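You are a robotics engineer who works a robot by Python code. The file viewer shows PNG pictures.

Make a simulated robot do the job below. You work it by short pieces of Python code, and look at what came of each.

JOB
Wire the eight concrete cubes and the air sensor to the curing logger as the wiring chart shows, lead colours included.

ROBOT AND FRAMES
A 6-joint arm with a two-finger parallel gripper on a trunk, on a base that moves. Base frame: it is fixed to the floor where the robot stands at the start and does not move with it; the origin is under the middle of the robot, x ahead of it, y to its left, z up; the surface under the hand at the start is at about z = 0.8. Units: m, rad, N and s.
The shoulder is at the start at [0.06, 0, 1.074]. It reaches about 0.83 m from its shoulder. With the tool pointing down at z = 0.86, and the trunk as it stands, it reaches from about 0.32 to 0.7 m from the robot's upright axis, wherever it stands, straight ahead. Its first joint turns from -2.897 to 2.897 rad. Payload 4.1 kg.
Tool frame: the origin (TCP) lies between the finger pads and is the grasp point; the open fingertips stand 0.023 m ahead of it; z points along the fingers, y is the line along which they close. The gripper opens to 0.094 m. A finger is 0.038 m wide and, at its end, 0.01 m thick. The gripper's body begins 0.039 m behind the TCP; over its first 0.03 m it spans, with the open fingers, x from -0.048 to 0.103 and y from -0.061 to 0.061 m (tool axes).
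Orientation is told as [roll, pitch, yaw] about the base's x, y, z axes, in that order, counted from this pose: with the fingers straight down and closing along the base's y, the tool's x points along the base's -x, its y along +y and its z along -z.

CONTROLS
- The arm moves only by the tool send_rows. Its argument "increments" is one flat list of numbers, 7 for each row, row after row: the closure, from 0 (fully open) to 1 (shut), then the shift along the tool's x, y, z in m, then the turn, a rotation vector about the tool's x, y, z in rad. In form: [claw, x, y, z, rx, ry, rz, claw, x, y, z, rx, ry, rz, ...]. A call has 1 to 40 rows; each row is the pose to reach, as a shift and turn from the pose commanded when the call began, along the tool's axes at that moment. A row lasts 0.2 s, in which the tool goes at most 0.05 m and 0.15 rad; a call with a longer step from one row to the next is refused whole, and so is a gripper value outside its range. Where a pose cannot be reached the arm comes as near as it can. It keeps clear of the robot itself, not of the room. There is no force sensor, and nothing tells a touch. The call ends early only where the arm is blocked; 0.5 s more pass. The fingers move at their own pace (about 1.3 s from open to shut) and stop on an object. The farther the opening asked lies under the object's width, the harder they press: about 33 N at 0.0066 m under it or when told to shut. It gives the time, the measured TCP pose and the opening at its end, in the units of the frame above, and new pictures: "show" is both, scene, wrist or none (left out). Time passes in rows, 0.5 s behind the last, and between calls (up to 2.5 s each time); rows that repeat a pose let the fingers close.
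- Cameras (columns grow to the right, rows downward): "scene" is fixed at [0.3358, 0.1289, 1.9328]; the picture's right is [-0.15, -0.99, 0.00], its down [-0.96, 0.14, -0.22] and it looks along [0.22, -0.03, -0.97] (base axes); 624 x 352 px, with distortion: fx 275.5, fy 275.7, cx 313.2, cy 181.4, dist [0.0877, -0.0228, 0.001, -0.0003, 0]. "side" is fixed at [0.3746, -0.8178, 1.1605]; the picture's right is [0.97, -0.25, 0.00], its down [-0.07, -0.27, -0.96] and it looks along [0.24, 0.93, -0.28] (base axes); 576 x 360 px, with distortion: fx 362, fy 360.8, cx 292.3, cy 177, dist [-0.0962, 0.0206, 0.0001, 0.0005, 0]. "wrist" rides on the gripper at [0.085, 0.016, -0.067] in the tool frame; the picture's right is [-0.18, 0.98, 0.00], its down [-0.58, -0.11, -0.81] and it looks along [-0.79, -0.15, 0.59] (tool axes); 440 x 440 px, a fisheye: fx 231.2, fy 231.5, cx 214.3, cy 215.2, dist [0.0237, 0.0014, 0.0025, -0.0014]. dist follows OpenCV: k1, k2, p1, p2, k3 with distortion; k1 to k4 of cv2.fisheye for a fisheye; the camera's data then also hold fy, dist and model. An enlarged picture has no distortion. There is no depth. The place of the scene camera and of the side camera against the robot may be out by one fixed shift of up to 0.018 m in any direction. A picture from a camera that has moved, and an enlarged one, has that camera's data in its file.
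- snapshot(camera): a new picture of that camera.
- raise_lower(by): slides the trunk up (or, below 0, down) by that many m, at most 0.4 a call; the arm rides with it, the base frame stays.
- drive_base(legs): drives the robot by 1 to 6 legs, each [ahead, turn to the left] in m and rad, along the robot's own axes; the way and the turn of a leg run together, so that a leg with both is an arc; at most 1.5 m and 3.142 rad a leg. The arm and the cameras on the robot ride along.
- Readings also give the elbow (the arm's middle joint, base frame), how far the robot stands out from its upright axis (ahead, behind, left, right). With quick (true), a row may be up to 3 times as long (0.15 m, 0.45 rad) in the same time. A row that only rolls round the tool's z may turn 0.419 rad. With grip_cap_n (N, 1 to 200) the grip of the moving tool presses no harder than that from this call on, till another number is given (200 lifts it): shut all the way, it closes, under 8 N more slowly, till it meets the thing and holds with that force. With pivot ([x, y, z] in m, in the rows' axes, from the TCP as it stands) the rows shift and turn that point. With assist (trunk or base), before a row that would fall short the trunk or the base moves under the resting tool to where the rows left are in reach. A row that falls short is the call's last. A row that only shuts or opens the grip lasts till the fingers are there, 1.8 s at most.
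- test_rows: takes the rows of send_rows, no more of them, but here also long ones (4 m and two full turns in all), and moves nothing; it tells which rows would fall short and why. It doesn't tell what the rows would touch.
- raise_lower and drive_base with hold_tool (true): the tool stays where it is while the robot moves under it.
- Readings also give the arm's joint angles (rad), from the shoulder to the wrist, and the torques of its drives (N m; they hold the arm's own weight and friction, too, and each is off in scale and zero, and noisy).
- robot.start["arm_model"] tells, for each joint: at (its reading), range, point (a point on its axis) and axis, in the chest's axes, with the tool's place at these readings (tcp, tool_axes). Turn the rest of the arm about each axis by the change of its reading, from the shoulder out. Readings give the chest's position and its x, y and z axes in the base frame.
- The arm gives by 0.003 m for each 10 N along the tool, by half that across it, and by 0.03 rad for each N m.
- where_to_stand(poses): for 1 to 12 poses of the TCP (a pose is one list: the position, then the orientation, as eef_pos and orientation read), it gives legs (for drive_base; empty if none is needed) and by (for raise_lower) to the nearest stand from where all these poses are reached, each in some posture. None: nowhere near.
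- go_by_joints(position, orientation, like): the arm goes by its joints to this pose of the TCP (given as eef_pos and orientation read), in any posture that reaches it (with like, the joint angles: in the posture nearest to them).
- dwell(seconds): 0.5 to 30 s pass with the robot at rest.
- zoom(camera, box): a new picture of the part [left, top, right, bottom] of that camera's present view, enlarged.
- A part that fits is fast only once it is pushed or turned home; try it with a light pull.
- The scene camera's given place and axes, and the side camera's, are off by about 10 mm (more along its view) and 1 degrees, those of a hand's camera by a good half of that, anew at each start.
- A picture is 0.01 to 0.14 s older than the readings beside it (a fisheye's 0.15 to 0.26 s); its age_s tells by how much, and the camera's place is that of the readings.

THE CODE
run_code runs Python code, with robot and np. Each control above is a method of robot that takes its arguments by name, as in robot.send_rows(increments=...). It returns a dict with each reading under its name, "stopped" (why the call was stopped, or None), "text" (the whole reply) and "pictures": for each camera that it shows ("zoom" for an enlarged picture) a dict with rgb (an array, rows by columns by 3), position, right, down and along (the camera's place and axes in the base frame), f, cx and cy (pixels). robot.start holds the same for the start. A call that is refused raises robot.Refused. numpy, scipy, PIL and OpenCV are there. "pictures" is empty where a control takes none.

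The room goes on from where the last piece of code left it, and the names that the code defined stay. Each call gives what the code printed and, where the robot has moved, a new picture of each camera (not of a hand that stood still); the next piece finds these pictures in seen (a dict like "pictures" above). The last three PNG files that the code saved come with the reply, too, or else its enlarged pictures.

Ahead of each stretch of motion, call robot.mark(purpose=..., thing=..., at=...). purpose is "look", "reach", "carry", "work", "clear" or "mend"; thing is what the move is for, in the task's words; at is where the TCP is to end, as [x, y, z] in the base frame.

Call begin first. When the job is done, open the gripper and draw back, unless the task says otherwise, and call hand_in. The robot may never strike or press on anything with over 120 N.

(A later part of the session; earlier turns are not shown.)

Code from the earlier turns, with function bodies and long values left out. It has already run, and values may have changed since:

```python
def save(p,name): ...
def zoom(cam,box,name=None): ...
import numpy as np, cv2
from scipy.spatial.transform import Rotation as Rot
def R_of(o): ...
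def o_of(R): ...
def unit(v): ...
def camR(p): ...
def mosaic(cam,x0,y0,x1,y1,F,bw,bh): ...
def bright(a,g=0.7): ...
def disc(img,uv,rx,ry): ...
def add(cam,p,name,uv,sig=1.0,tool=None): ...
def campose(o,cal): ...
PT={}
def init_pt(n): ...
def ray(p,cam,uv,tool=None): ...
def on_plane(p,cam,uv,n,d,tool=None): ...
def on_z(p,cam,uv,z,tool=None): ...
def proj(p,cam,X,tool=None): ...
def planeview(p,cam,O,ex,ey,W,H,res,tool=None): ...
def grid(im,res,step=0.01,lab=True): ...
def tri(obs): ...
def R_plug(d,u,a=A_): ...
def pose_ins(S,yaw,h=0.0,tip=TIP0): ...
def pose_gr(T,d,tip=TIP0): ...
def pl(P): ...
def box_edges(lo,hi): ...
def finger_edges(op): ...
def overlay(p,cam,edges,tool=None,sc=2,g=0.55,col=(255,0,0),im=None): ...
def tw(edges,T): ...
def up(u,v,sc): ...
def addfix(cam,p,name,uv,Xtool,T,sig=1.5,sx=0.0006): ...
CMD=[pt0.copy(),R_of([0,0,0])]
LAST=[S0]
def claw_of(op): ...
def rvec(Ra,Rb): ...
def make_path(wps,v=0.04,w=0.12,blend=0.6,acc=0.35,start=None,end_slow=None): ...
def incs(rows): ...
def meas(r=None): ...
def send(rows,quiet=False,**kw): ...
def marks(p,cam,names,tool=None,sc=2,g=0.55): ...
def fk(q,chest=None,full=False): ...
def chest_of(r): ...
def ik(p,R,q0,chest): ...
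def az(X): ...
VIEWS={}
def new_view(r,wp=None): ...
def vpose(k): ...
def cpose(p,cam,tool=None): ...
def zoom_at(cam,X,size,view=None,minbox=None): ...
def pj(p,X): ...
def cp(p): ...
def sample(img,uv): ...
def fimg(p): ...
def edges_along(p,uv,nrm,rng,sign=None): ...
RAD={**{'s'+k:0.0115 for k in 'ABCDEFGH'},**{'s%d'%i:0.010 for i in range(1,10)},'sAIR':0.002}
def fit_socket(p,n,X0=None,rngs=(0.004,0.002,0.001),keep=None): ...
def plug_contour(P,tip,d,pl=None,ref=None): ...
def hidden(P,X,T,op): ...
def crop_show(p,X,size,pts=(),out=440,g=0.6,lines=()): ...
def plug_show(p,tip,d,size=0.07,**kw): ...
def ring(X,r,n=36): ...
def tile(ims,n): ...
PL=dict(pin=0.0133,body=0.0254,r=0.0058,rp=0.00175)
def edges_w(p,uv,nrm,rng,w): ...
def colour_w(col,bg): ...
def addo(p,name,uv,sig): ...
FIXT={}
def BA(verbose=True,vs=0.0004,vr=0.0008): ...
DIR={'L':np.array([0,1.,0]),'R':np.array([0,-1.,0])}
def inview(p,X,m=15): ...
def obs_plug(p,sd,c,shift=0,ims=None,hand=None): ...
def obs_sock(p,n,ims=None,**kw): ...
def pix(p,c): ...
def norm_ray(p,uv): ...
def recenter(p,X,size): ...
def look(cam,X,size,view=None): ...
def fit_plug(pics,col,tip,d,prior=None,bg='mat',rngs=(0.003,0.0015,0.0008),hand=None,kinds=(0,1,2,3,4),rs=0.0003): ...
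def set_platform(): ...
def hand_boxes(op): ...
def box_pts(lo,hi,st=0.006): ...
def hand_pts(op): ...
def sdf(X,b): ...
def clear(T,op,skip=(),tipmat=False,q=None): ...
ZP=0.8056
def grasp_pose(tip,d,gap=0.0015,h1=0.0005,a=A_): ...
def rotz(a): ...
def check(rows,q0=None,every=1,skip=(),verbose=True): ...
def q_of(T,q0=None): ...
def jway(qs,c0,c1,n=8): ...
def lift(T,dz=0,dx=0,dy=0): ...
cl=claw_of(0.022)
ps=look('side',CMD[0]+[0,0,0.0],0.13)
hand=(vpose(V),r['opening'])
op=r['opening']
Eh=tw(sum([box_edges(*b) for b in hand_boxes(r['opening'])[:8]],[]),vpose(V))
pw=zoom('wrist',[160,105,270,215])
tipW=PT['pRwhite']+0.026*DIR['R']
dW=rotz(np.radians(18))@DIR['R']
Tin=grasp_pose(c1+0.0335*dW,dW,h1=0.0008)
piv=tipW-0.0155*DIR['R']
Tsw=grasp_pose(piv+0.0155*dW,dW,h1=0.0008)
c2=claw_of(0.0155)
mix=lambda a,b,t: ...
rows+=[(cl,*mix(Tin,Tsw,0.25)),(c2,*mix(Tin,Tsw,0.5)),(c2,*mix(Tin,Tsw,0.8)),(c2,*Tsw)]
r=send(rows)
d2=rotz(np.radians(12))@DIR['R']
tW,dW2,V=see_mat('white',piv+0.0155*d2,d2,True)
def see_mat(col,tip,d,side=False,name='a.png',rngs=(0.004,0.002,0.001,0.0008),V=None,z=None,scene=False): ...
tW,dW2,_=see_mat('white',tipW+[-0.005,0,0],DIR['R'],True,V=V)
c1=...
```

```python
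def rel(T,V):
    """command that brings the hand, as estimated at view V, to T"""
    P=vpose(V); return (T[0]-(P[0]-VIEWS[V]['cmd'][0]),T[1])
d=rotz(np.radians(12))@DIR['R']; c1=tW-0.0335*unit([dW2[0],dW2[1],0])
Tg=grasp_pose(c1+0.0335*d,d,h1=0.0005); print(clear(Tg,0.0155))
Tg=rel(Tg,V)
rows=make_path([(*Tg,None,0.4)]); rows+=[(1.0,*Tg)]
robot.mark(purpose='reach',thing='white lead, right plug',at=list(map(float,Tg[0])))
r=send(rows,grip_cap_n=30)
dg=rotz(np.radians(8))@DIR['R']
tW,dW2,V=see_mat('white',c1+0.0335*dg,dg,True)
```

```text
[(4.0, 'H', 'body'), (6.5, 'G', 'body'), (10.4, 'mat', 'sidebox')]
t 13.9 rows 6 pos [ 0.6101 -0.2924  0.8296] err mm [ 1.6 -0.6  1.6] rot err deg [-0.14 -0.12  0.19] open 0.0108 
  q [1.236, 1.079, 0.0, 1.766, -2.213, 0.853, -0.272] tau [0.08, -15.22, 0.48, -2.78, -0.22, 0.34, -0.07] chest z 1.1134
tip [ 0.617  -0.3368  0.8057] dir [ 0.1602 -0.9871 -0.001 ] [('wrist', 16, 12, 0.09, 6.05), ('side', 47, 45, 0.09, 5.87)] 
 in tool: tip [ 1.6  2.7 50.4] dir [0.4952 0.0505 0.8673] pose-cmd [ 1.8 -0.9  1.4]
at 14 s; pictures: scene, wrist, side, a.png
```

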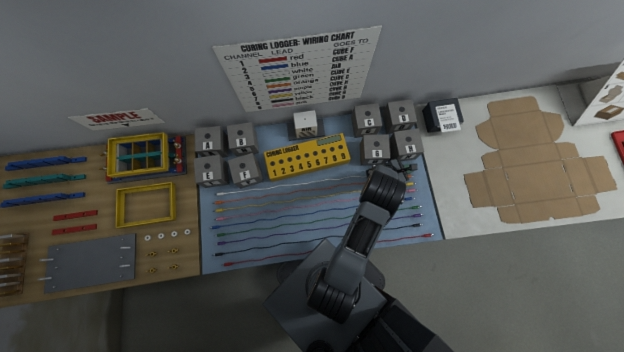

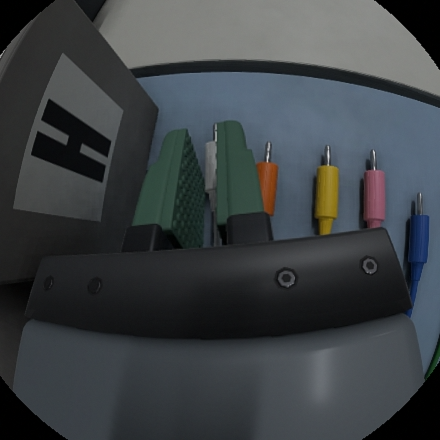

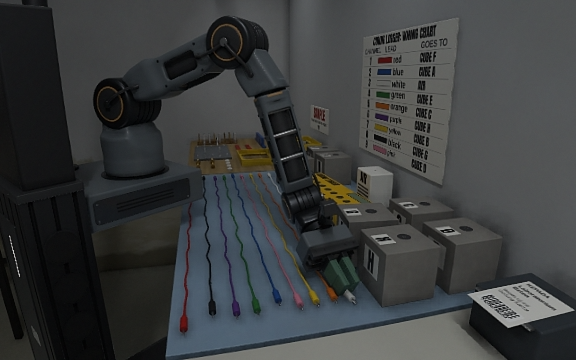

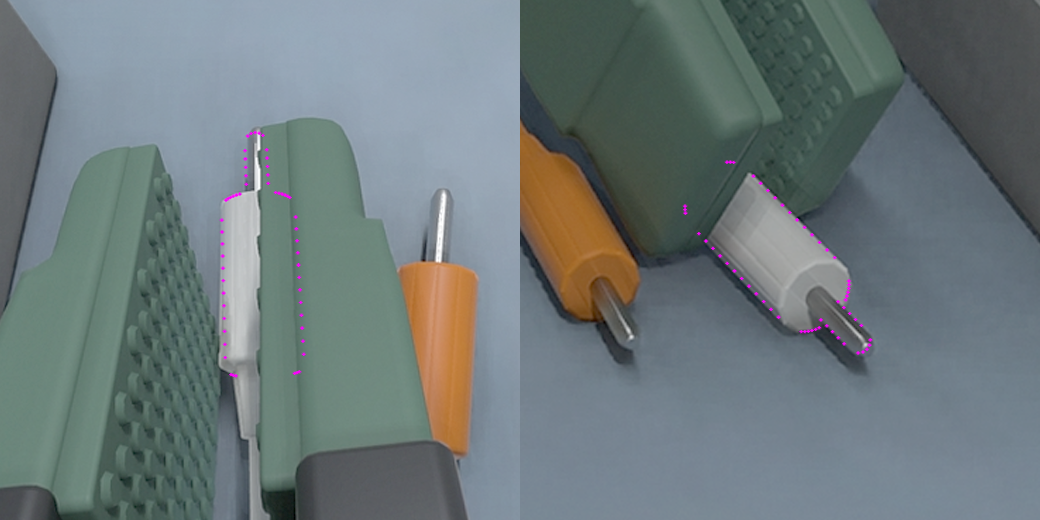

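```python
T=vpose(V); HT=(tW-T[0])@T[1]; HD=dW2@T[1]
def ins_pose(S,yaw,h,HT,HD,tilt=(0,0)):
    """hand pose that puts the held plug's tip h over S, pointing down"""
    R=R_plug([0,0,-1],[-np.cos(yaw),-np.sin(yaw),0]); d=R@unit(HD); tgt=unit([tilt[0],tilt[1],-1.]); ax=np.cross(d,tgt); s=np.linalg.norm(ax)
    if s>1e-9: R=Rot.from_rotvec(ax/s*np.arcsin(s)).as_matrix()@R
    return np.array(S)+[0,0,h]-R@HT,R
for yaw in (-0.35,-0.2,-0.05):
    for h in (-0.013,0.015,0.08):
        T_=ins_pose(PT['s3'],yaw,h,HT,HD); print(yaw,h,q_of(T_,[0.5,0.7,0,2,-1.6,0.2,1.2]).round(2),clear(T_,0.011))
qa=q_of(lift(CMD,0.05,-0.012))
Tm=ins_pose([0.625,-0.06,0.80],-0.75,0.17,HT,HD); qm=q_of(Tm,[1.0,0.5,0,2,-1.8,0.3,1.0]); print(qa,qm)
qb=q_of(lift(CMD,0.16,-0.03,0.03))
rows=make_path([(*lift(CMD,0.05,-0.012),1.0,0.6)]+jway([qa,qb,qm],1,1),v=0.035,w=0.11)
Q=check(rows,skip=['mat'])
for (c,p,R),q in list(zip(rows,Q[1:]))[::2]: print(p+R@HT,(R@HD).round(2),q.round(2))
```

```text
-0.35 -0.013 [ 0.33  0.69  0.    2.   -1.41  0.35  1.98] [(1.6, 'logger', 'tip+'), (58.7, 'F', 'body'), (94.2, 'mat', 'camera')]
-0.35 0.015 [ 0.33  0.62  0.    2.01 -1.25  0.37  1.82] [(29.6, 'logger', 'tip+'), (69.7, 'F', 'body'), (112.8, 'air', 'tip-')]
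-0.35 0.08 [ 0.33  0.45  0.    2.02 -0.93  0.44  1.46] [(94.6, 'logger', 'tip+'), (114.1, 'F', 'camera'), (129.6, 'air', 'tip+')]
-0.2 -0.013 [ 0.36  0.67  0.    2.03 -1.63  0.27  2.04] [(1.6, 'logger', 'tip+'), (65.0, 'F', 'body'), (94.2, 'mat', 'camera')]
-0.2 0.015 [ 0.36  0.6   0.    2.05 -1.41  0.28  1.81] [(29.6, 'logger', 'tip+'), (74.9, 'F', 'body'), (111.2, 'air', 'tip-')]
-0.2 0.08 [ 0.36  0.43  0.    2.05 -0.94  0.34  1.32] [(94.6, 'logger', 'tip+'), (121.5, 'F', 'body'), (128.6, 'air', 'tip-')]
-0.05 -0.013 [ 0.4   0.66  0.    2.06 -1.93  0.2   2.17] [(1.6, 'logger', 'tip+'), (73.1, 'F', 'body'), (94.2, 'mat', 'camera')]
-0.05 0.015 [ 0.4   0.58  0.    2.08 -1.61  0.19  1.85] [(29.6, 'logger', 'tip+'), (81.7, 'F', 'body'), (108.8, 'air', 'tip-')]
-0.05 0.08 [ 0.4   0.41  0.    2.08 -0.89  0.24  1.11] [(94.6, 'logger', 'tip+'), (125.0, 'F', 'tip+'), (126.6, 'air', 'tip-')]
[ 1.2505  0.9244  0.      1.8848 -2.1984  0.8259 -0.3099] [ 0.8659  0.2043  0.      2.2783 -0.9411  0.3653  1.36  ]
rows 30 step 0.029 0.112 max dq [0.02 0.09 0.05 0.07 0.03 0.08] limit margin [1.62 0.98 0.29 0.65 1.15 1.64] min|q5| 0.37 clear (5.5, 'H', 'body', 0) q end [ 0.87  0.2   0.    2.28 -0.94  0.37  1.36]
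[ 0.6145 -0.3358  0.8065] [ 0.16 -0.99 -0.  ] [ 1.24  1.08  0.    1.77 -2.21  0.85 -0.27]
[ 0.6069 -0.3355  0.8389] [ 0.16 -0.99 -0.01] [ 1.24  0.97  0.    1.85 -2.2   0.84 -0.29]
[ 0.6002 -0.3225  0.8893] [ 0.11 -0.99 -0.03] [ 1.23  0.8   0.    1.96 -2.11  0.79 -0.3 ]
[ 0.5966 -0.2992  0.9176] [-0.  -1.  -0.1] [ 1.19  0.68  0.    2.03 -1.98  0.75 -0.2 ]
[ 0.5949 -0.2771  0.9304] [-0.1  -0.98 -0.19] [ 1.16  0.61  0.    2.07 -1.87  0.7  -0.07]
[ 0.5944 -0.2552  0.9383] [-0.19 -0.94 -0.29] [ 1.12  0.54  0.    2.1  -1.76  0.67  0.07]
[ 0.5951 -0.233   0.9435] [-0.26 -0.88 -0.4 ] [ 1.09  0.49  0.    2.13 -1.66  0.63  0.21]
[ 0.5968 -0.2109  0.9471] [-0.3  -0.8  -0.52] [ 1.06  0.44  0.    2.15 -1.56  0.59  0.34]
[ 0.5993 -0.1887  0.9501] [-0.32 -0.71 -0.63] [ 1.03  0.4   0.    2.18 -1.47  0.56  0.49]
[ 0.6025 -0.1664  0.9528] [-0.32 -0.6  -0.73] [ 1.    0.36  0.    2.2  -1.37  0.53  0.63]
[ 0.6064 -0.1439  0.9555] [-0.29 -0.48 -0.83] [ 0.97  0.33  0.    2.21 -1.27  0.49  0.77]
[ 0.6108 -0.1217  0.9586] [-0.24 -0.35 -0.9 ] [ 0.95  0.29  0.    2.23 -1.19  0.46  0.93]
[ 0.6154 -0.0998  0.9622] [-0.18 -0.22 -0.96] [ 0.92  0.26  0.    2.25 -1.08  0.43  1.06]
[ 0.6204 -0.0781  0.9662] [-0.09 -0.1  -0.99] [ 0.89  0.23  0.    2.26 -0.99  0.4   1.21]
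[ 0.6247 -0.0612  0.9697] [-0.01 -0.01 -1.  ] [ 0.87  0.21  0.    2.28 -0.94  0.37  1.35]
at 14 s; pictures: none, as the robot has not moved
```

```python
Th=ins_pose(PT['s3'],-0.25,0.015,HT,HD)
robot.mark(purpose='carry',thing='white lead plug to logger channel 3',at=list(map(float,Th[0])))
r=send(rows)
def see_hand(col,HT,HD,cams=('wrist','side'),bg='mat',name='a.png',V=None,rngs=(0.003,0.0015,0.0008),ysig=0.0006):
    r=LAST[0]; V=new_view(r) if V is None else V; T=vpose(V); hand=(T,r['opening'])
    tip=T[0]+T[1]@HT; d=T[1]@HD
    pics=[look(c,tip-0.015*d,0.075,V if c=='wrist' else None) for c in cams]
    def prior(t,dd):
        a=(t-T[0])@T[1]; b=dd@T[1]; return np.r_[(a-HT)/0.003,(b-HD)/0.15,(a[1]-0.034*b[1])/ysig]
    t,dd,i=fit_plug(pics,col,tip,d,prior=prior,hand=hand,rngs=rngs,bg=bg)
    ht,hd=(t-T[0])@T[1],dd@T[1]
    print('tip',t,'dir',dd,i,'\n in tool: tip',(ht*1000).round(1),'dir',hd,'pose-cmd',((T[0]-CMD[0])*1000).round(1))
    save(np.hstack([plug_show(q,t,dd,0.07,out=500) for q in pics]),name); return ht,hd,V
ht,hd,V=see_hand('white',HT,HD)
def overview(n1='b.png',n2='c.png'):
    a=zoom('scene',[185,95,445,275]); save(cv2.resize(bright(a['rgb'],0.7),None,fx=2,fy=2,interpolation=cv2.INTER_CUBIC),n1)
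    b=zoom('side',[160,90,520,350]); save(cv2.resize(bright(b['rgb'],0.6),None,fx=2,fy=2,interpolation=cv2.INTER_CUBIC),n2)
overview()
```

```text
t 20.2 rows 30 pos [ 0.6069 -0.0446  1.0156] err mm [-0.6 -0.3  1. ] rot err deg [ 0.01 -0.16 -0.11] open 0.01 
  q [0.869, 0.202, 0.0, 2.279, -0.948, 0.365, 1.367] tau [0.62, -10.89, 0.32, -6.32, -0.36, -0.17, -0.09] chest z 1.1133
tip [ 0.6239 -0.0627  0.9699] dir [-0.028   0.0004 -0.9996] [('wrist', 19, 18, 0.09, 5.73), ('side', 48, 36, 0.19, 5.48)] 
 in tool: tip [ 1.4  0.8 50.9] dir [0.5147 0.0291 0.8569] pose-cmd [-0.3 -1.   0.1]
at 20 s; pictures: scene, wrist, side, a.png, b.png, c.png
```

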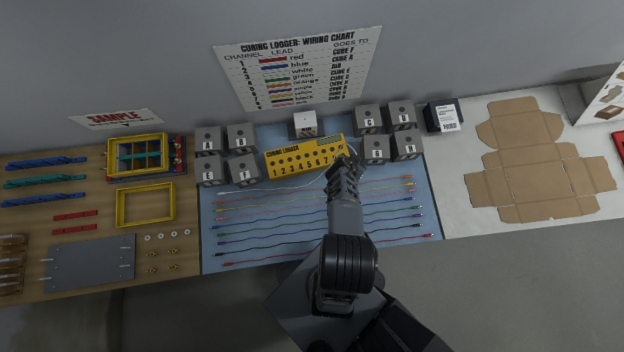

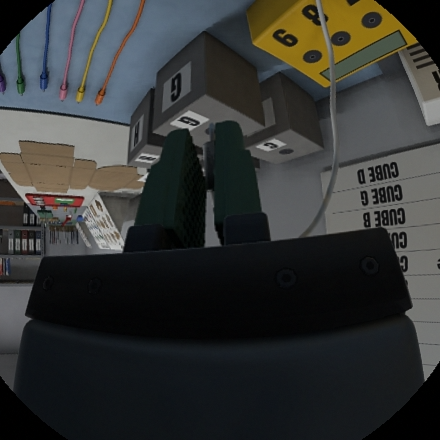

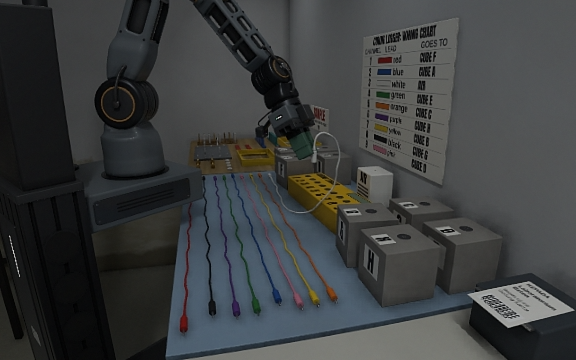

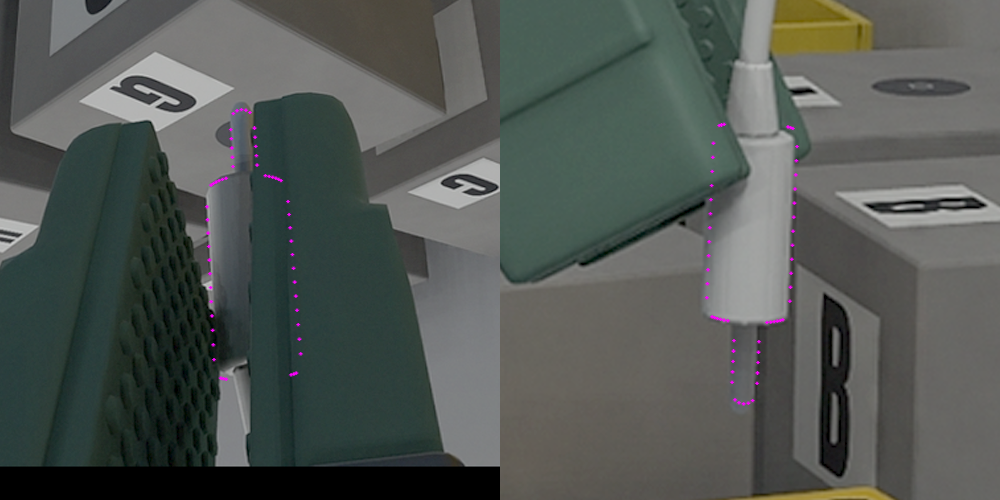

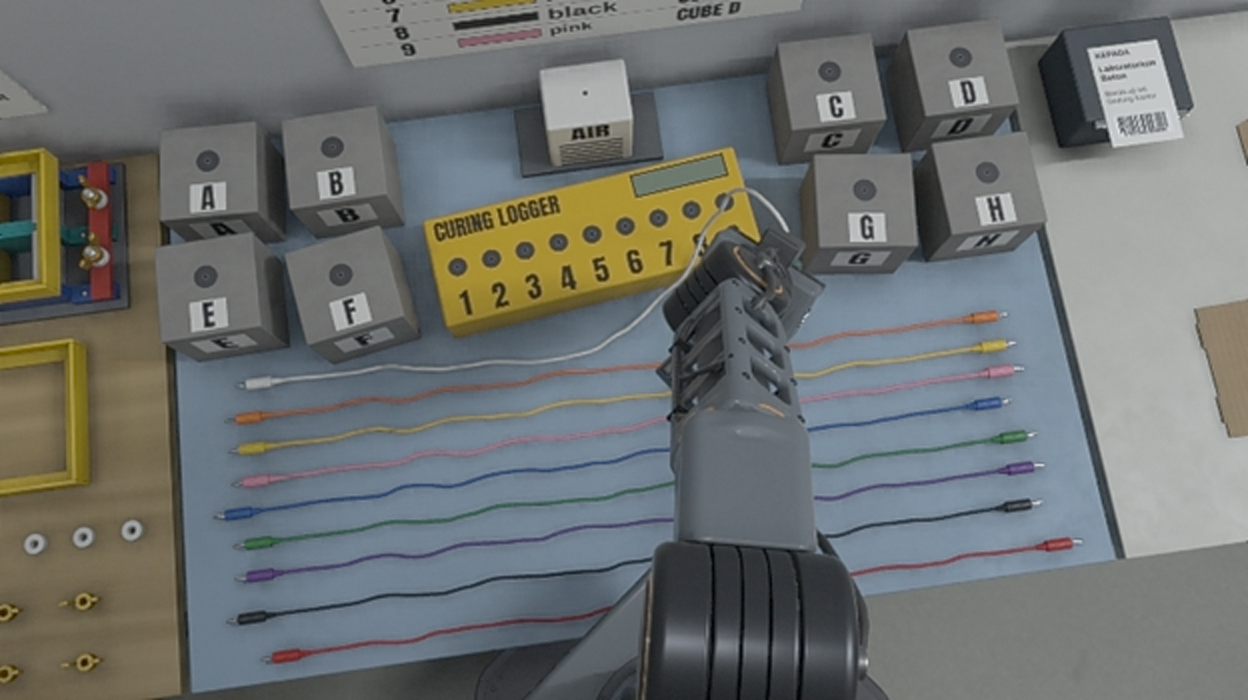

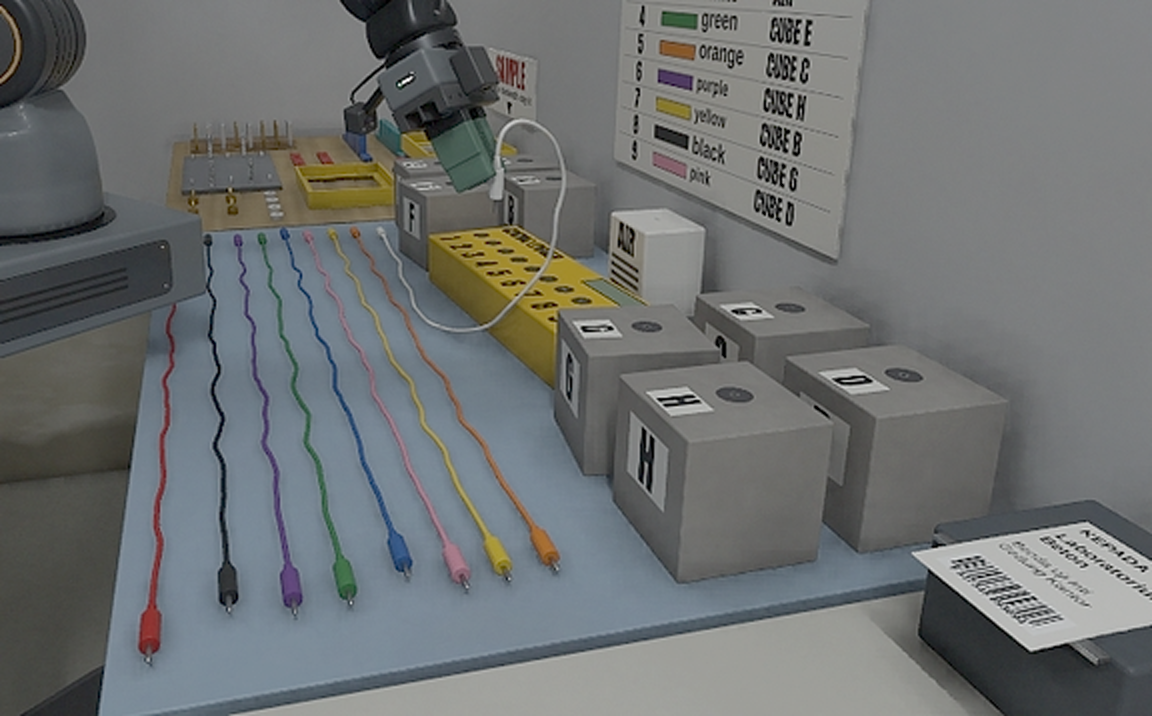

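```python
PL['pin']=0.014; CEN=0.027
HT=ht+0.001*hd; HD=hd
Th=ins_pose(PT['s3'],-0.25,0.012,HT,HD)
Tv=ins_pose(PT['s3']+[-0.035,-0.01,0],-0.3,0.07,HT,HD)
rows=make_path([(*Tv,1.0),(*Th,1.0,0.5)],v=0.035,w=0.11)
Q=check(rows)
r=send(rows)
ht,hd,V=see_hand('white',HT,HD,bg='logger')
pw=look('wrist',PT['s3']+[0,0,0.008],0.07,V); psd=look('side',PT['s3']+[0,0,0.015],0.07)
T=vpose(V); tip=T[0]+T[1]@ht; dd=T[1]@hd
ims=[]
for p in (pw,psd):
    ims.append(crop_show(p,PT['s3']+[0,0,0.008],0.06,[(plug_contour(cp(p)[0],tip,dd)[0],(255,0,255)),(ring(PT['s3'],0.01),(0,255,255))],out=600))
save(np.hstack(ims),'b.png')
a=zoom('side',[160,90,520,350]); save(cv2.resize(bright(a['rgb'],0.6),None,fx=2,fy=2,interpolation=cv2.INTER_CUBIC),'c.png')
```

```text
rows 13 step 0.036 0.071 max dq [0.09 0.06 0.04 0.08 0.01 0.07] limit margin [1.99 1.46 0.27 1.36 1.64 1.03] min|q5| 0.3 clear (27.7, 'logger', 'tip+', 12) q end [ 0.35  0.6   0.    2.06 -1.5   0.3   1.97]
t 23.4 rows 13 pos [0.6876 0.1843 0.9159] err mm [ 0.1  0.2 -1.1] rot err deg [-0.14 -0.17 -0.13] open 0.01 
  q [0.347, 0.604, 0.0, 2.058, -1.518, 0.3, 1.99] tau [-0.05, -14.54, 0.48, -5.56, -0.14, 0.26, -0.14] chest z 1.1134
tip [0.7116 0.1772 0.8713] dir [ 0.0118 -0.0101 -0.9999] [('wrist', 19, 18, 0.03, 5.82), ('side', 32, 26, 0.11, 5.88)] 
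 in tool: tip [ 2.3  0.8 51.8] dir [0.5055 0.0227 0.8625] pose-cmd [ 0.1 -0.1 -0.2]
at 24 s; pictures: scene, wrist, side, a.png, b.png, c.png
```

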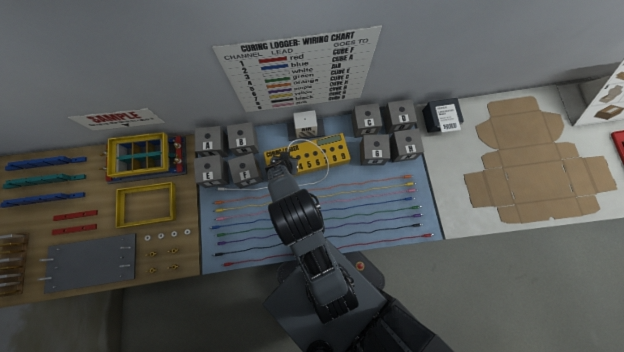

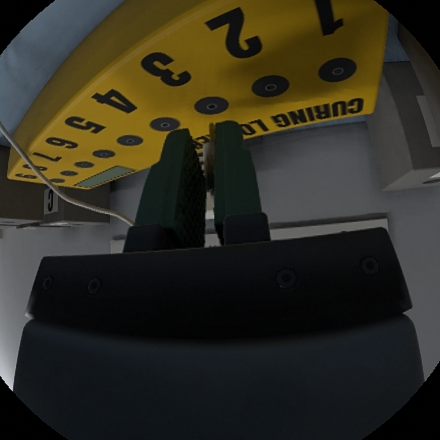

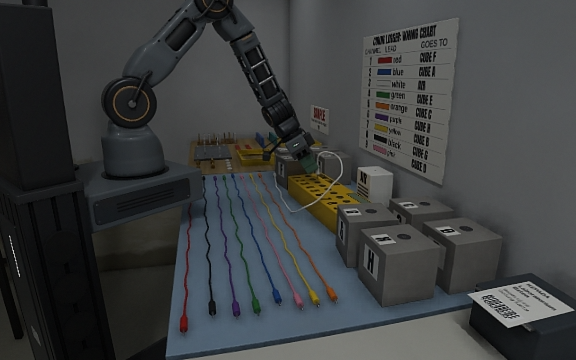

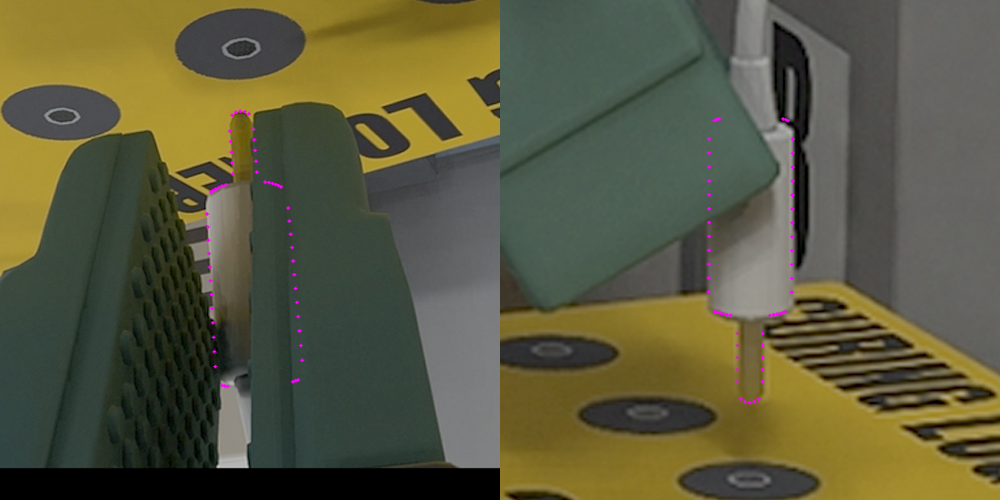

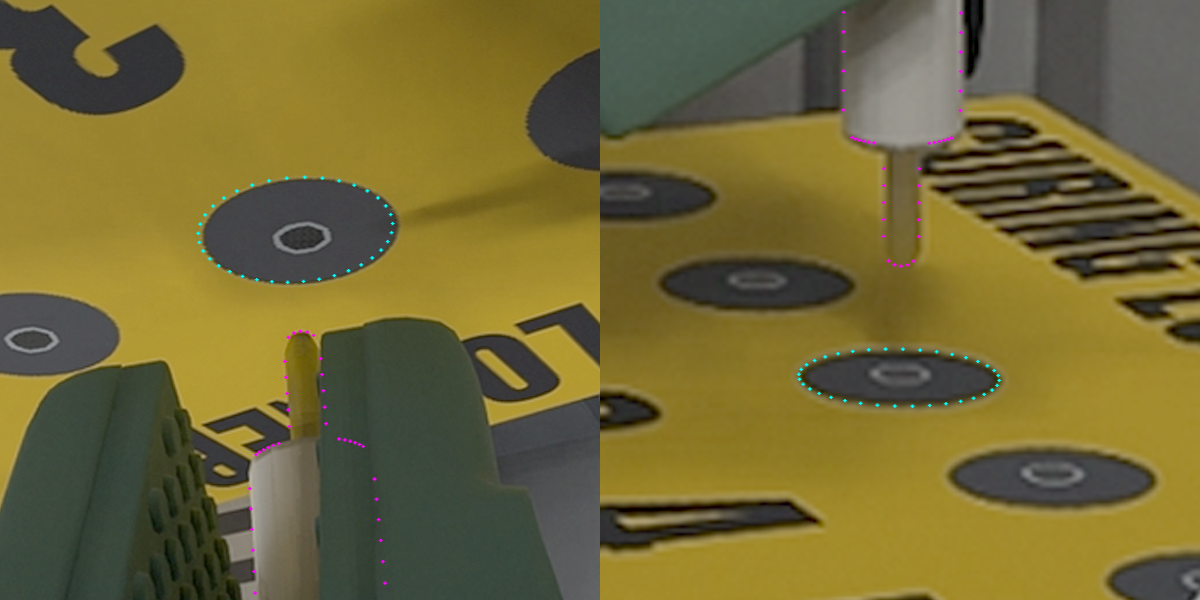

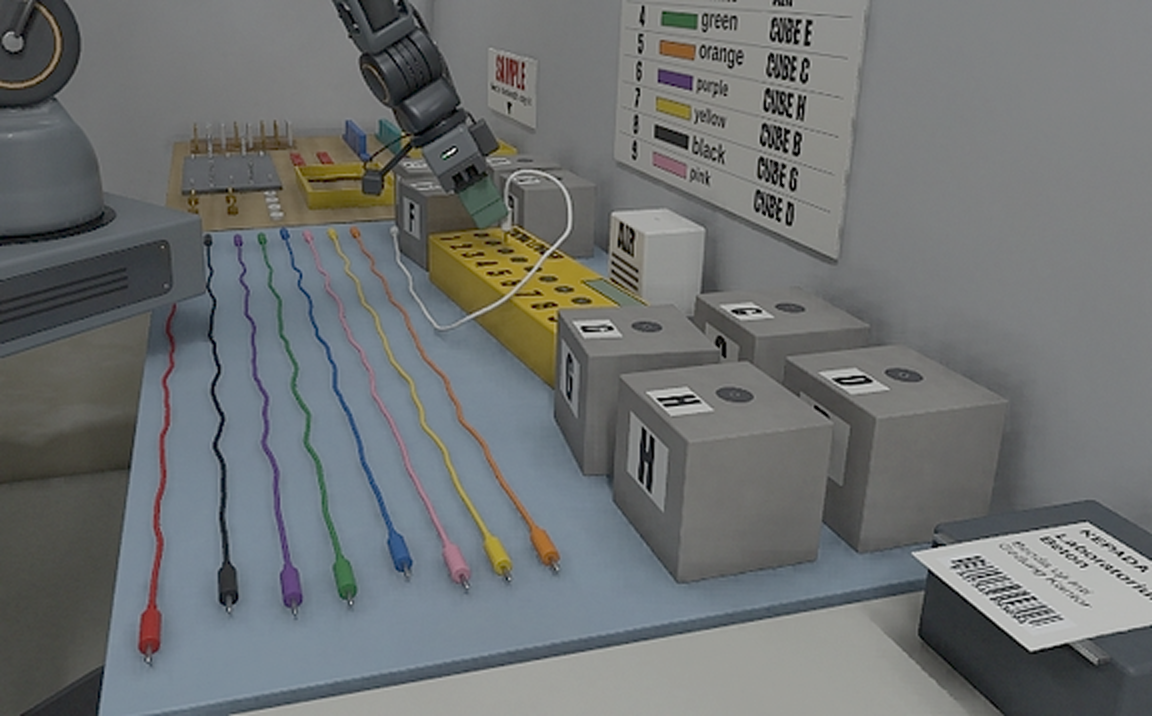

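```python
def aim(col,n,HT,HD,bg=None,cams=('wrist','side'),name='a.png',V=None,rngs=(0.003,0.0015,0.0008),use_sock=True,kinds=(0,1,2,3,4),ysig=0.0006):
    r=LAST[0]; V=new_view(r) if V is None else V; VIEWS[V]['d'][:]=0
    bg=bg or ('air' if n=='sAIR' else 'logger' if n[1].isdigit() else 'cube')
    T=vpose(V); tip=T[0]+T[1]@HT; d=T[1]@HD; mid=(tip-0.02*d+PT[n])/2
    pics=[look(c,mid,0.085,V if c=='wrist' else None) for c in cams]; pw=pics[0]; P=cp(pw)[0]
    if use_sock:
        a=np.linspace(0,2*np.pi,72,endpoint=False); vis=~hidden(P,PT[n]+RAD[n]*np.c_[np.cos(a),np.sin(a),0*a],T,r['opening'])
        f=fit_socket(pw,n,keep=lambda uv:vis)
        e=f['X']-PT[n]; v=unit(PT[n]-P); dl=-(e-(e@v)*v); VIEWS[V]['d'][:3]=dl
        print('socket n',f['n'],'r',round(f['r']*1000,2),'rms',round(f['rms'],2),'view shift',(dl*1000).round(1))
        VIEWS[V]['sock']=(pw,n,f['uv'],f['n'])
    T=vpose(V); tip=T[0]+T[1]@HT
    def prior(t,dd):
        a=(t-T[0])@T[1]; b=dd@T[1]; return np.r_[(a-HT)/0.002,(b-HD)/0.1,(a[1]-0.035*b[1])/ysig]
    t,dd,i=fit_plug(pics,col,tip,d,prior=prior,hand=(T,r['opening']),rngs=rngs,bg=bg,kinds=kinds)
    ht,hd=(t-T[0])@T[1],dd@T[1]
    print('tip-socket mm',((t-PT[n])*1000).round(2),'dir',dd,i,'\n in tool: tip',(ht*1000).round(1),'dir',hd,'pose-cmd',((T[0]-CMD[0])*1000).round(1))
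    save(np.hstack([crop_show(p,mid,0.065,[(plug_contour(cp(p)[0],t,dd)[0],(255,0,255)),(ring(PT[n],RAD[n]),(0,255,255))],out=560 if len(pics)<3 else 460) for p in pics]),name)
    return dict(t=t,d=dd,ht=ht,hd=hd,V=V,n=n,col=col,cmd=(CMD[0].copy(),CMD[1].copy()))
def aligned(A,h,fix_tilt=True):
    """command that puts the measured tip h over the socket, upright"""
    p,R=A['cmd']; dR=np.eye(3)
    if fix_tilt:
        ax=np.cross(A['d'],[0,0,-1.]); dR=Rot.from_rotvec(ax).as_matrix()
    return PT[A['n']]+[0,0,h]+dR@(p-A['t']),dR@R
RAD.update({'s'+k:0.0119 for k in 'ABCDEFGH'}); RAD.update({'s%d'%i:0.0101 for i in range(1,10)})
A=aim('white','s3',ht,hd,V=V)
rows=make_path([(*aligned(A,0.003),1.0,0.15),(*aligned(A,-0.006),1.0,0.1)])
check(rows)
robot.mark(purpose='work',thing='press white plug into logger channel 3',at=list(map(float,aligned(A,-0.014)[0])))
r=send(rows)
A2=aim('white','s3',A['ht'],A['hd'],name='b.png',kinds=(0,1,2))
```

```text
socket n 72 r 10.12 rms 0.11 view shift [-0.3 -0.4 -0.2]
tip-socket mm [-0.47 -0.59 11.67] dir [ 0.0056 -0.012  -0.9999] [('wrist', 19, 16, 0.05, 5.9), ('side', 32, 25, 0.15, 5.84)] 
 in tool: tip [ 2.3  0.7 51.6] dir [0.5103 0.0194 0.8598] pose-cmd [-0.2 -0.5 -0.4]
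rows 6 step 0.005 0.006 max dq [0.   0.01 0.   0.03 0.01 0.03] limit margin [2.51 1.41 0.51 1.25 1.71 0.91] min|q5| 0.28 clear (10.4, 'logger', 'tip+', 5) q end [ 0.35  0.65  0.    2.04 -1.61  0.28  2.09]
t 25.0 rows 6 pos [0.6885 0.1841 0.9015] err mm [0.2 0.  1.9] rot err deg [-0.32 -0.25 -0.21] open 0.01 
  q [0.351, 0.648, 0.0, 2.046, -1.614, 0.288, 2.093] tau [-0.09, -13.36, 0.16, -4.33, -0.03, 0.22, -0.14] chest z 1.1134
socket n 40 r 10.21 rms 0.12 view shift [-0.3  0.4 -0.8]
tip-socket mm [ 0.75 -0.27 -3.91] dir [ 0.0217 -0.0076 -0.9997] [('wrist', 12, 12, 0.08, 5.73), ('side', 32, 23, 0.14, 5.61)] 
 in tool: tip [ 1.7  0.6 51.7] dir [0.4923 0.019  0.8702] pose-cmd [ 0.  -0.4  1.4]
at 25 s; pictures: scene, wrist, side, a.png, b.png
```

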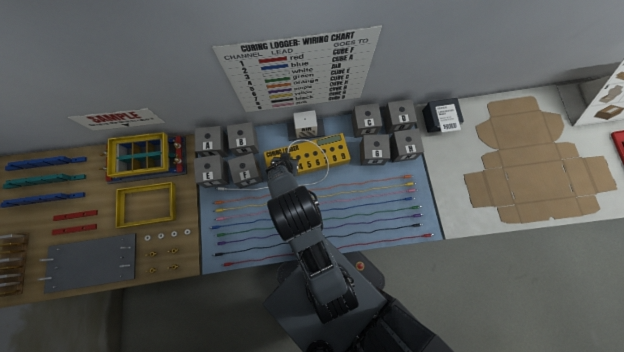

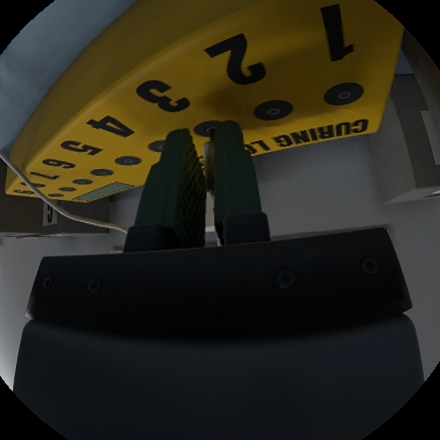

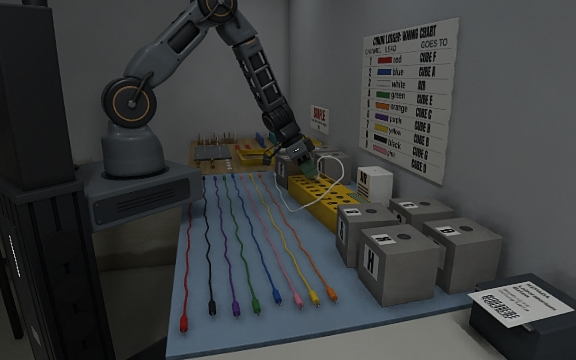

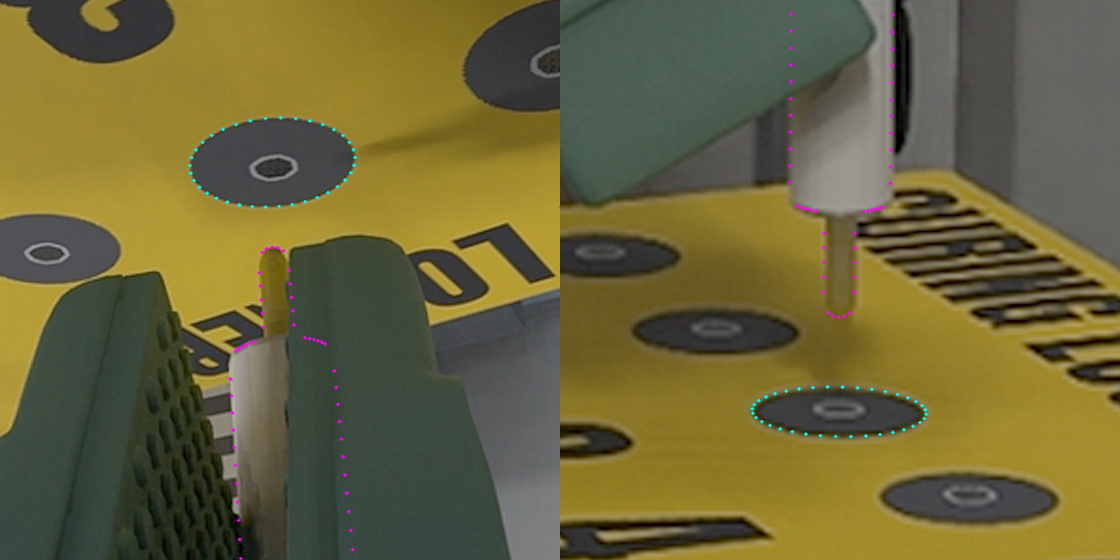

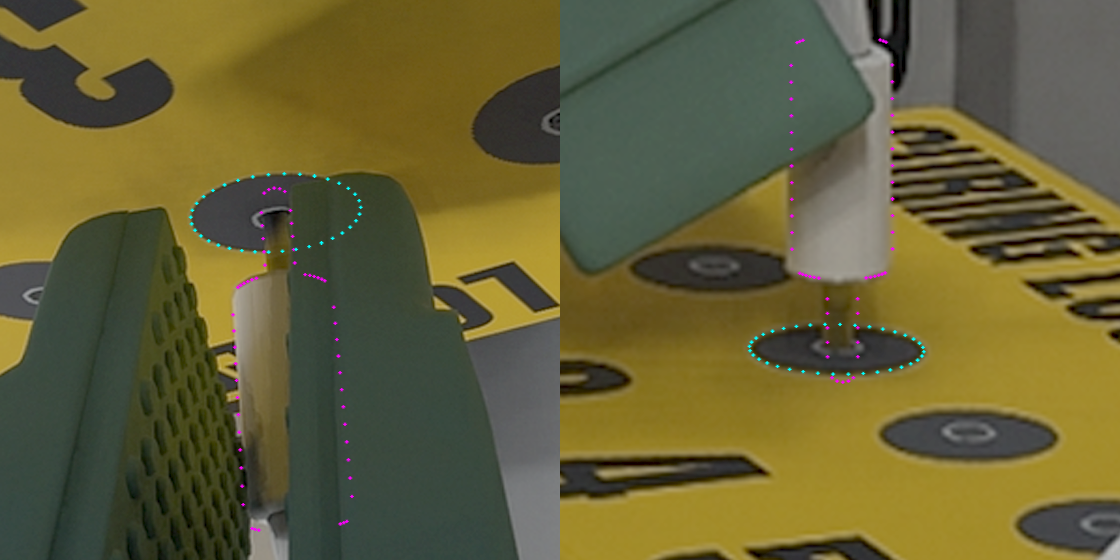

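```python
rows=make_path([(*aligned(A,-0.0175),1.0,0.1)])
r=send(rows)
def seat(A,name='a.png',cams=('wrist','side'),size=0.06):
    r=LAST[0]; V=new_view(r); n=A['n']; S=PT[n]
    pics=[look(c,S+[0,0,0.012],0.085,V if c=='wrist' else None) for c in cams]
    home=S+[0,0,-PL['pin']]; d=np.array([0,0,-1.])
    T=vpose(V); print('tip by hand pose, rel socket',((T[0]+T[1]@A['ht']-S)*1000).round(1))
    save(np.hstack([crop_show(p,S+[0,0,0.012],size,[(plug_contour(cp(p)[0],home,d)[0][::2],(255,0,255)),(ring(S,RAD[n],18),(0,255,255))],out=560 if len(pics)<3 else 460) for p in pics]),name)
seat(A)
```

```text
t 26.4 rows 6 pos [0.6895 0.1847 0.8925] err mm [1.2 0.6 4.4] rot err deg [-0.2  -0.58 -0.09] open 0.0098 
  q [0.351, 0.674, 0.0, 2.04, -1.705, 0.291, 2.185] tau [0.98, -10.65, 0.42, -3.22, 0.01, 0.03, -0.12] chest z 1.114
tip by hand pose, rel socket [  1.4  -0.3 -12.7]
at 27 s; pictures: scene, wrist, side, a.png
```

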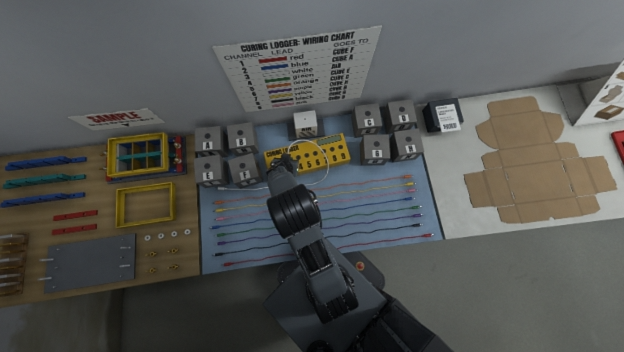

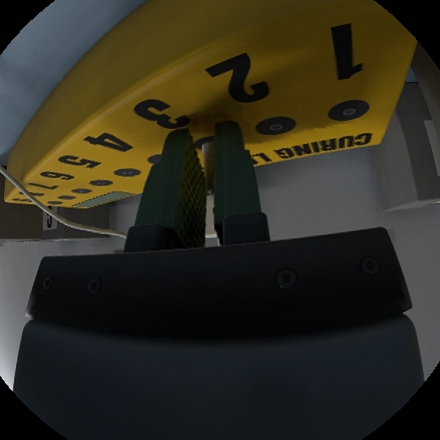

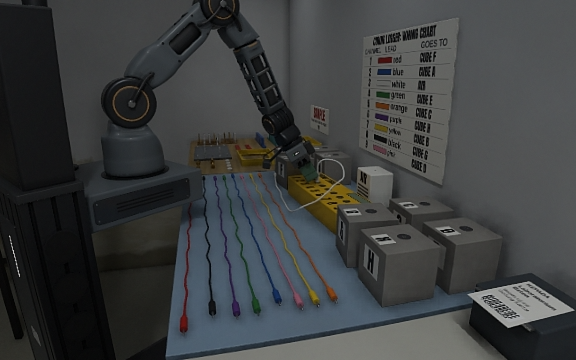

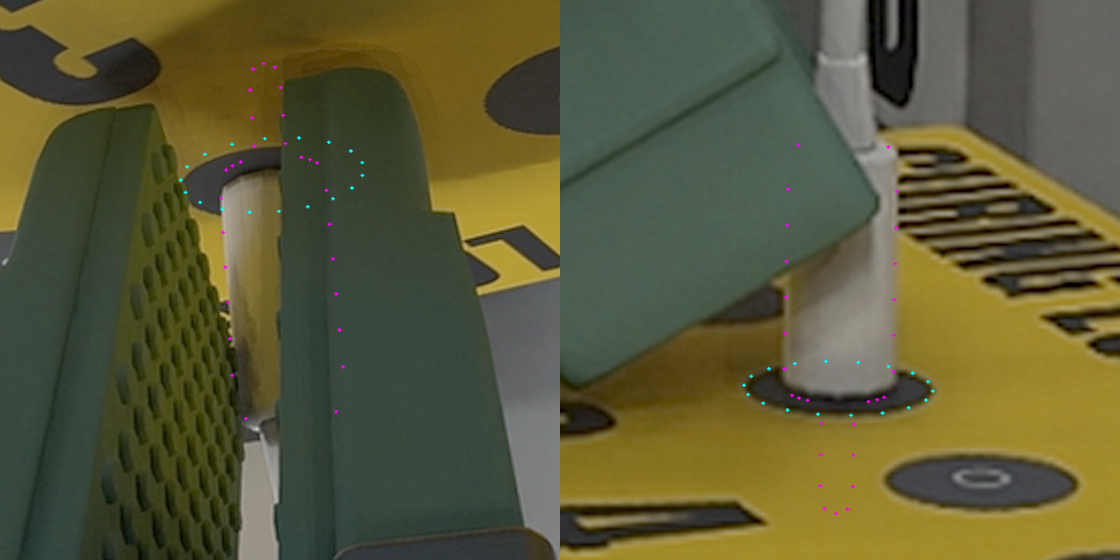

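```python
def depth_pic(S): return look('side',S+[0,0,0.015],0.07)
pa=depth_pic(PT['s3'])
r=send([(1.0,*aligned(A,-0.0195)),(1.0,*aligned(A,-0.021))])
pb=depth_pic(PT['s3'])
seat(A)
def shift_between(pa,pb,X,w=0.008,h=0.012):
    c=pj(pa,X)[0]; sc=pa['f']/np.linalg.norm(X-cp(pa)[0]); k=4; W,H=int(w*sc*k),int(h*sc*k)
    def cut(p,m):
        c=pj(p,X)[0]; kk=k*pa['f']/p['f']; M=np.array([[kk,0,W/2+m-kk*c[0]],[0,kk,H/2+m-kk*c[1]]]); return cv2.warpAffine(p['rgb'].astype(np.float32),M,(W+2*m,H+2*m),flags=cv2.INTER_CUBIC)
    m=int(0.005*sc*k); res=cv2.matchTemplate(cut(pb,m),cut(pa,0),cv2.TM_CCOEFF_NORMED); _,mx,_,loc=cv2.minMaxLoc(res)
    return ((np.array(loc)-m)/k/sc*1000).round(2),round(mx,2)
print('strain relief moved (right, down) mm',shift_between(pa,pb,PT['s3']+[0.003,0,0.034],0.007,0.012))
```

```text
t 27.5 rows 2 pos [0.6885 0.1847 0.8918] err mm [0.2 0.6 7.2] rot err deg [-0.08 -0.73 -0.01] open 0.0104 
  q [0.351, 0.677, 0.0, 2.04, -1.73, 0.29, 2.21] tau [1.28, -8.61, 0.36, -1.43, 0.15, -0.37, -0.11] chest z 1.1126
tip by hand pose, rel socket [  1.    0.8 -13.6]
strain relief moved (right, down) mm (array([0.11, 0.11]), 0.97)
at 27 s; pictures: scene, wrist, side, a.png
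```

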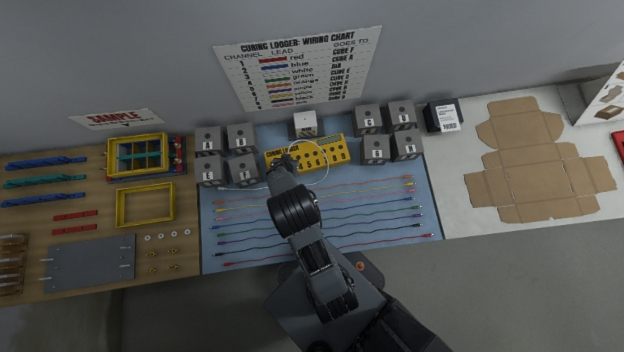

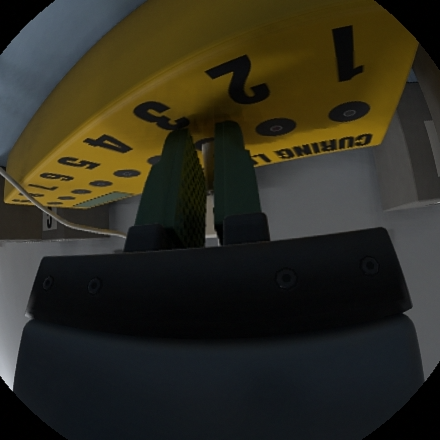

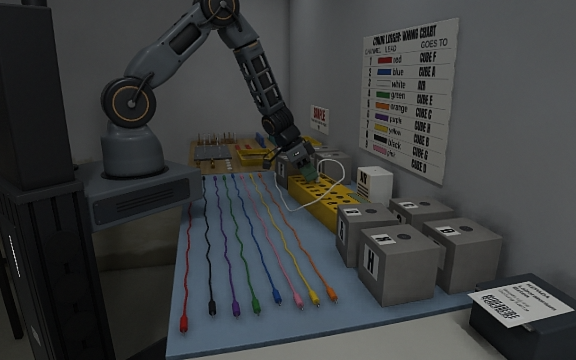

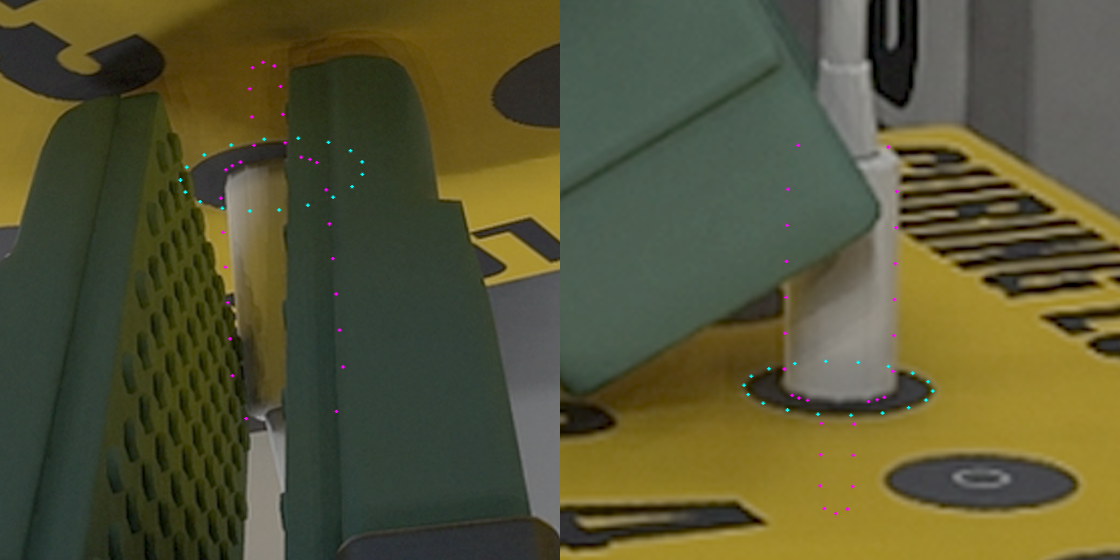

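```python
robot.mark(purpose='work',thing='light pull on white plug in channel 3',at=list(map(float,aligned(A,-0.011)[0])))
r=send([(1.0,*aligned(A,-0.017)),(1.0,*aligned(A,-0.013)),(1.0,*aligned(A,-0.011))])
pc=depth_pic(PT['s3'])
seat(A)
save(np.hstack([crop_show(p,PT['s3']+[0,0,0.018],0.055,[],out=450,lines=[(PT['s3']+[-0.02,0,z],PT['s3']+[0.02,0,z]) for z in (0.0,0.036)]) for p in (pa,pb,pc)]),'b.png')
```

```text
t 28.3 rows 3 pos [0.6876 0.1853 0.8918] err mm [-0.7  1.2 -2.8] rot err deg [ 0.11  0.29 -0.04] open 0.0099 
  q [0.354, 0.67, 0.0, 2.037, -1.642, 0.278, 2.119] tau [-0.24, -17.02, 0.44, -5.64, -0.27, 0.72, -0.1] chest z 1.1132
tip by hand pose, rel socket [ -0.2   1.1 -13.6]
at 28 s; pictures: scene, wrist, side, a.png, b.png
```

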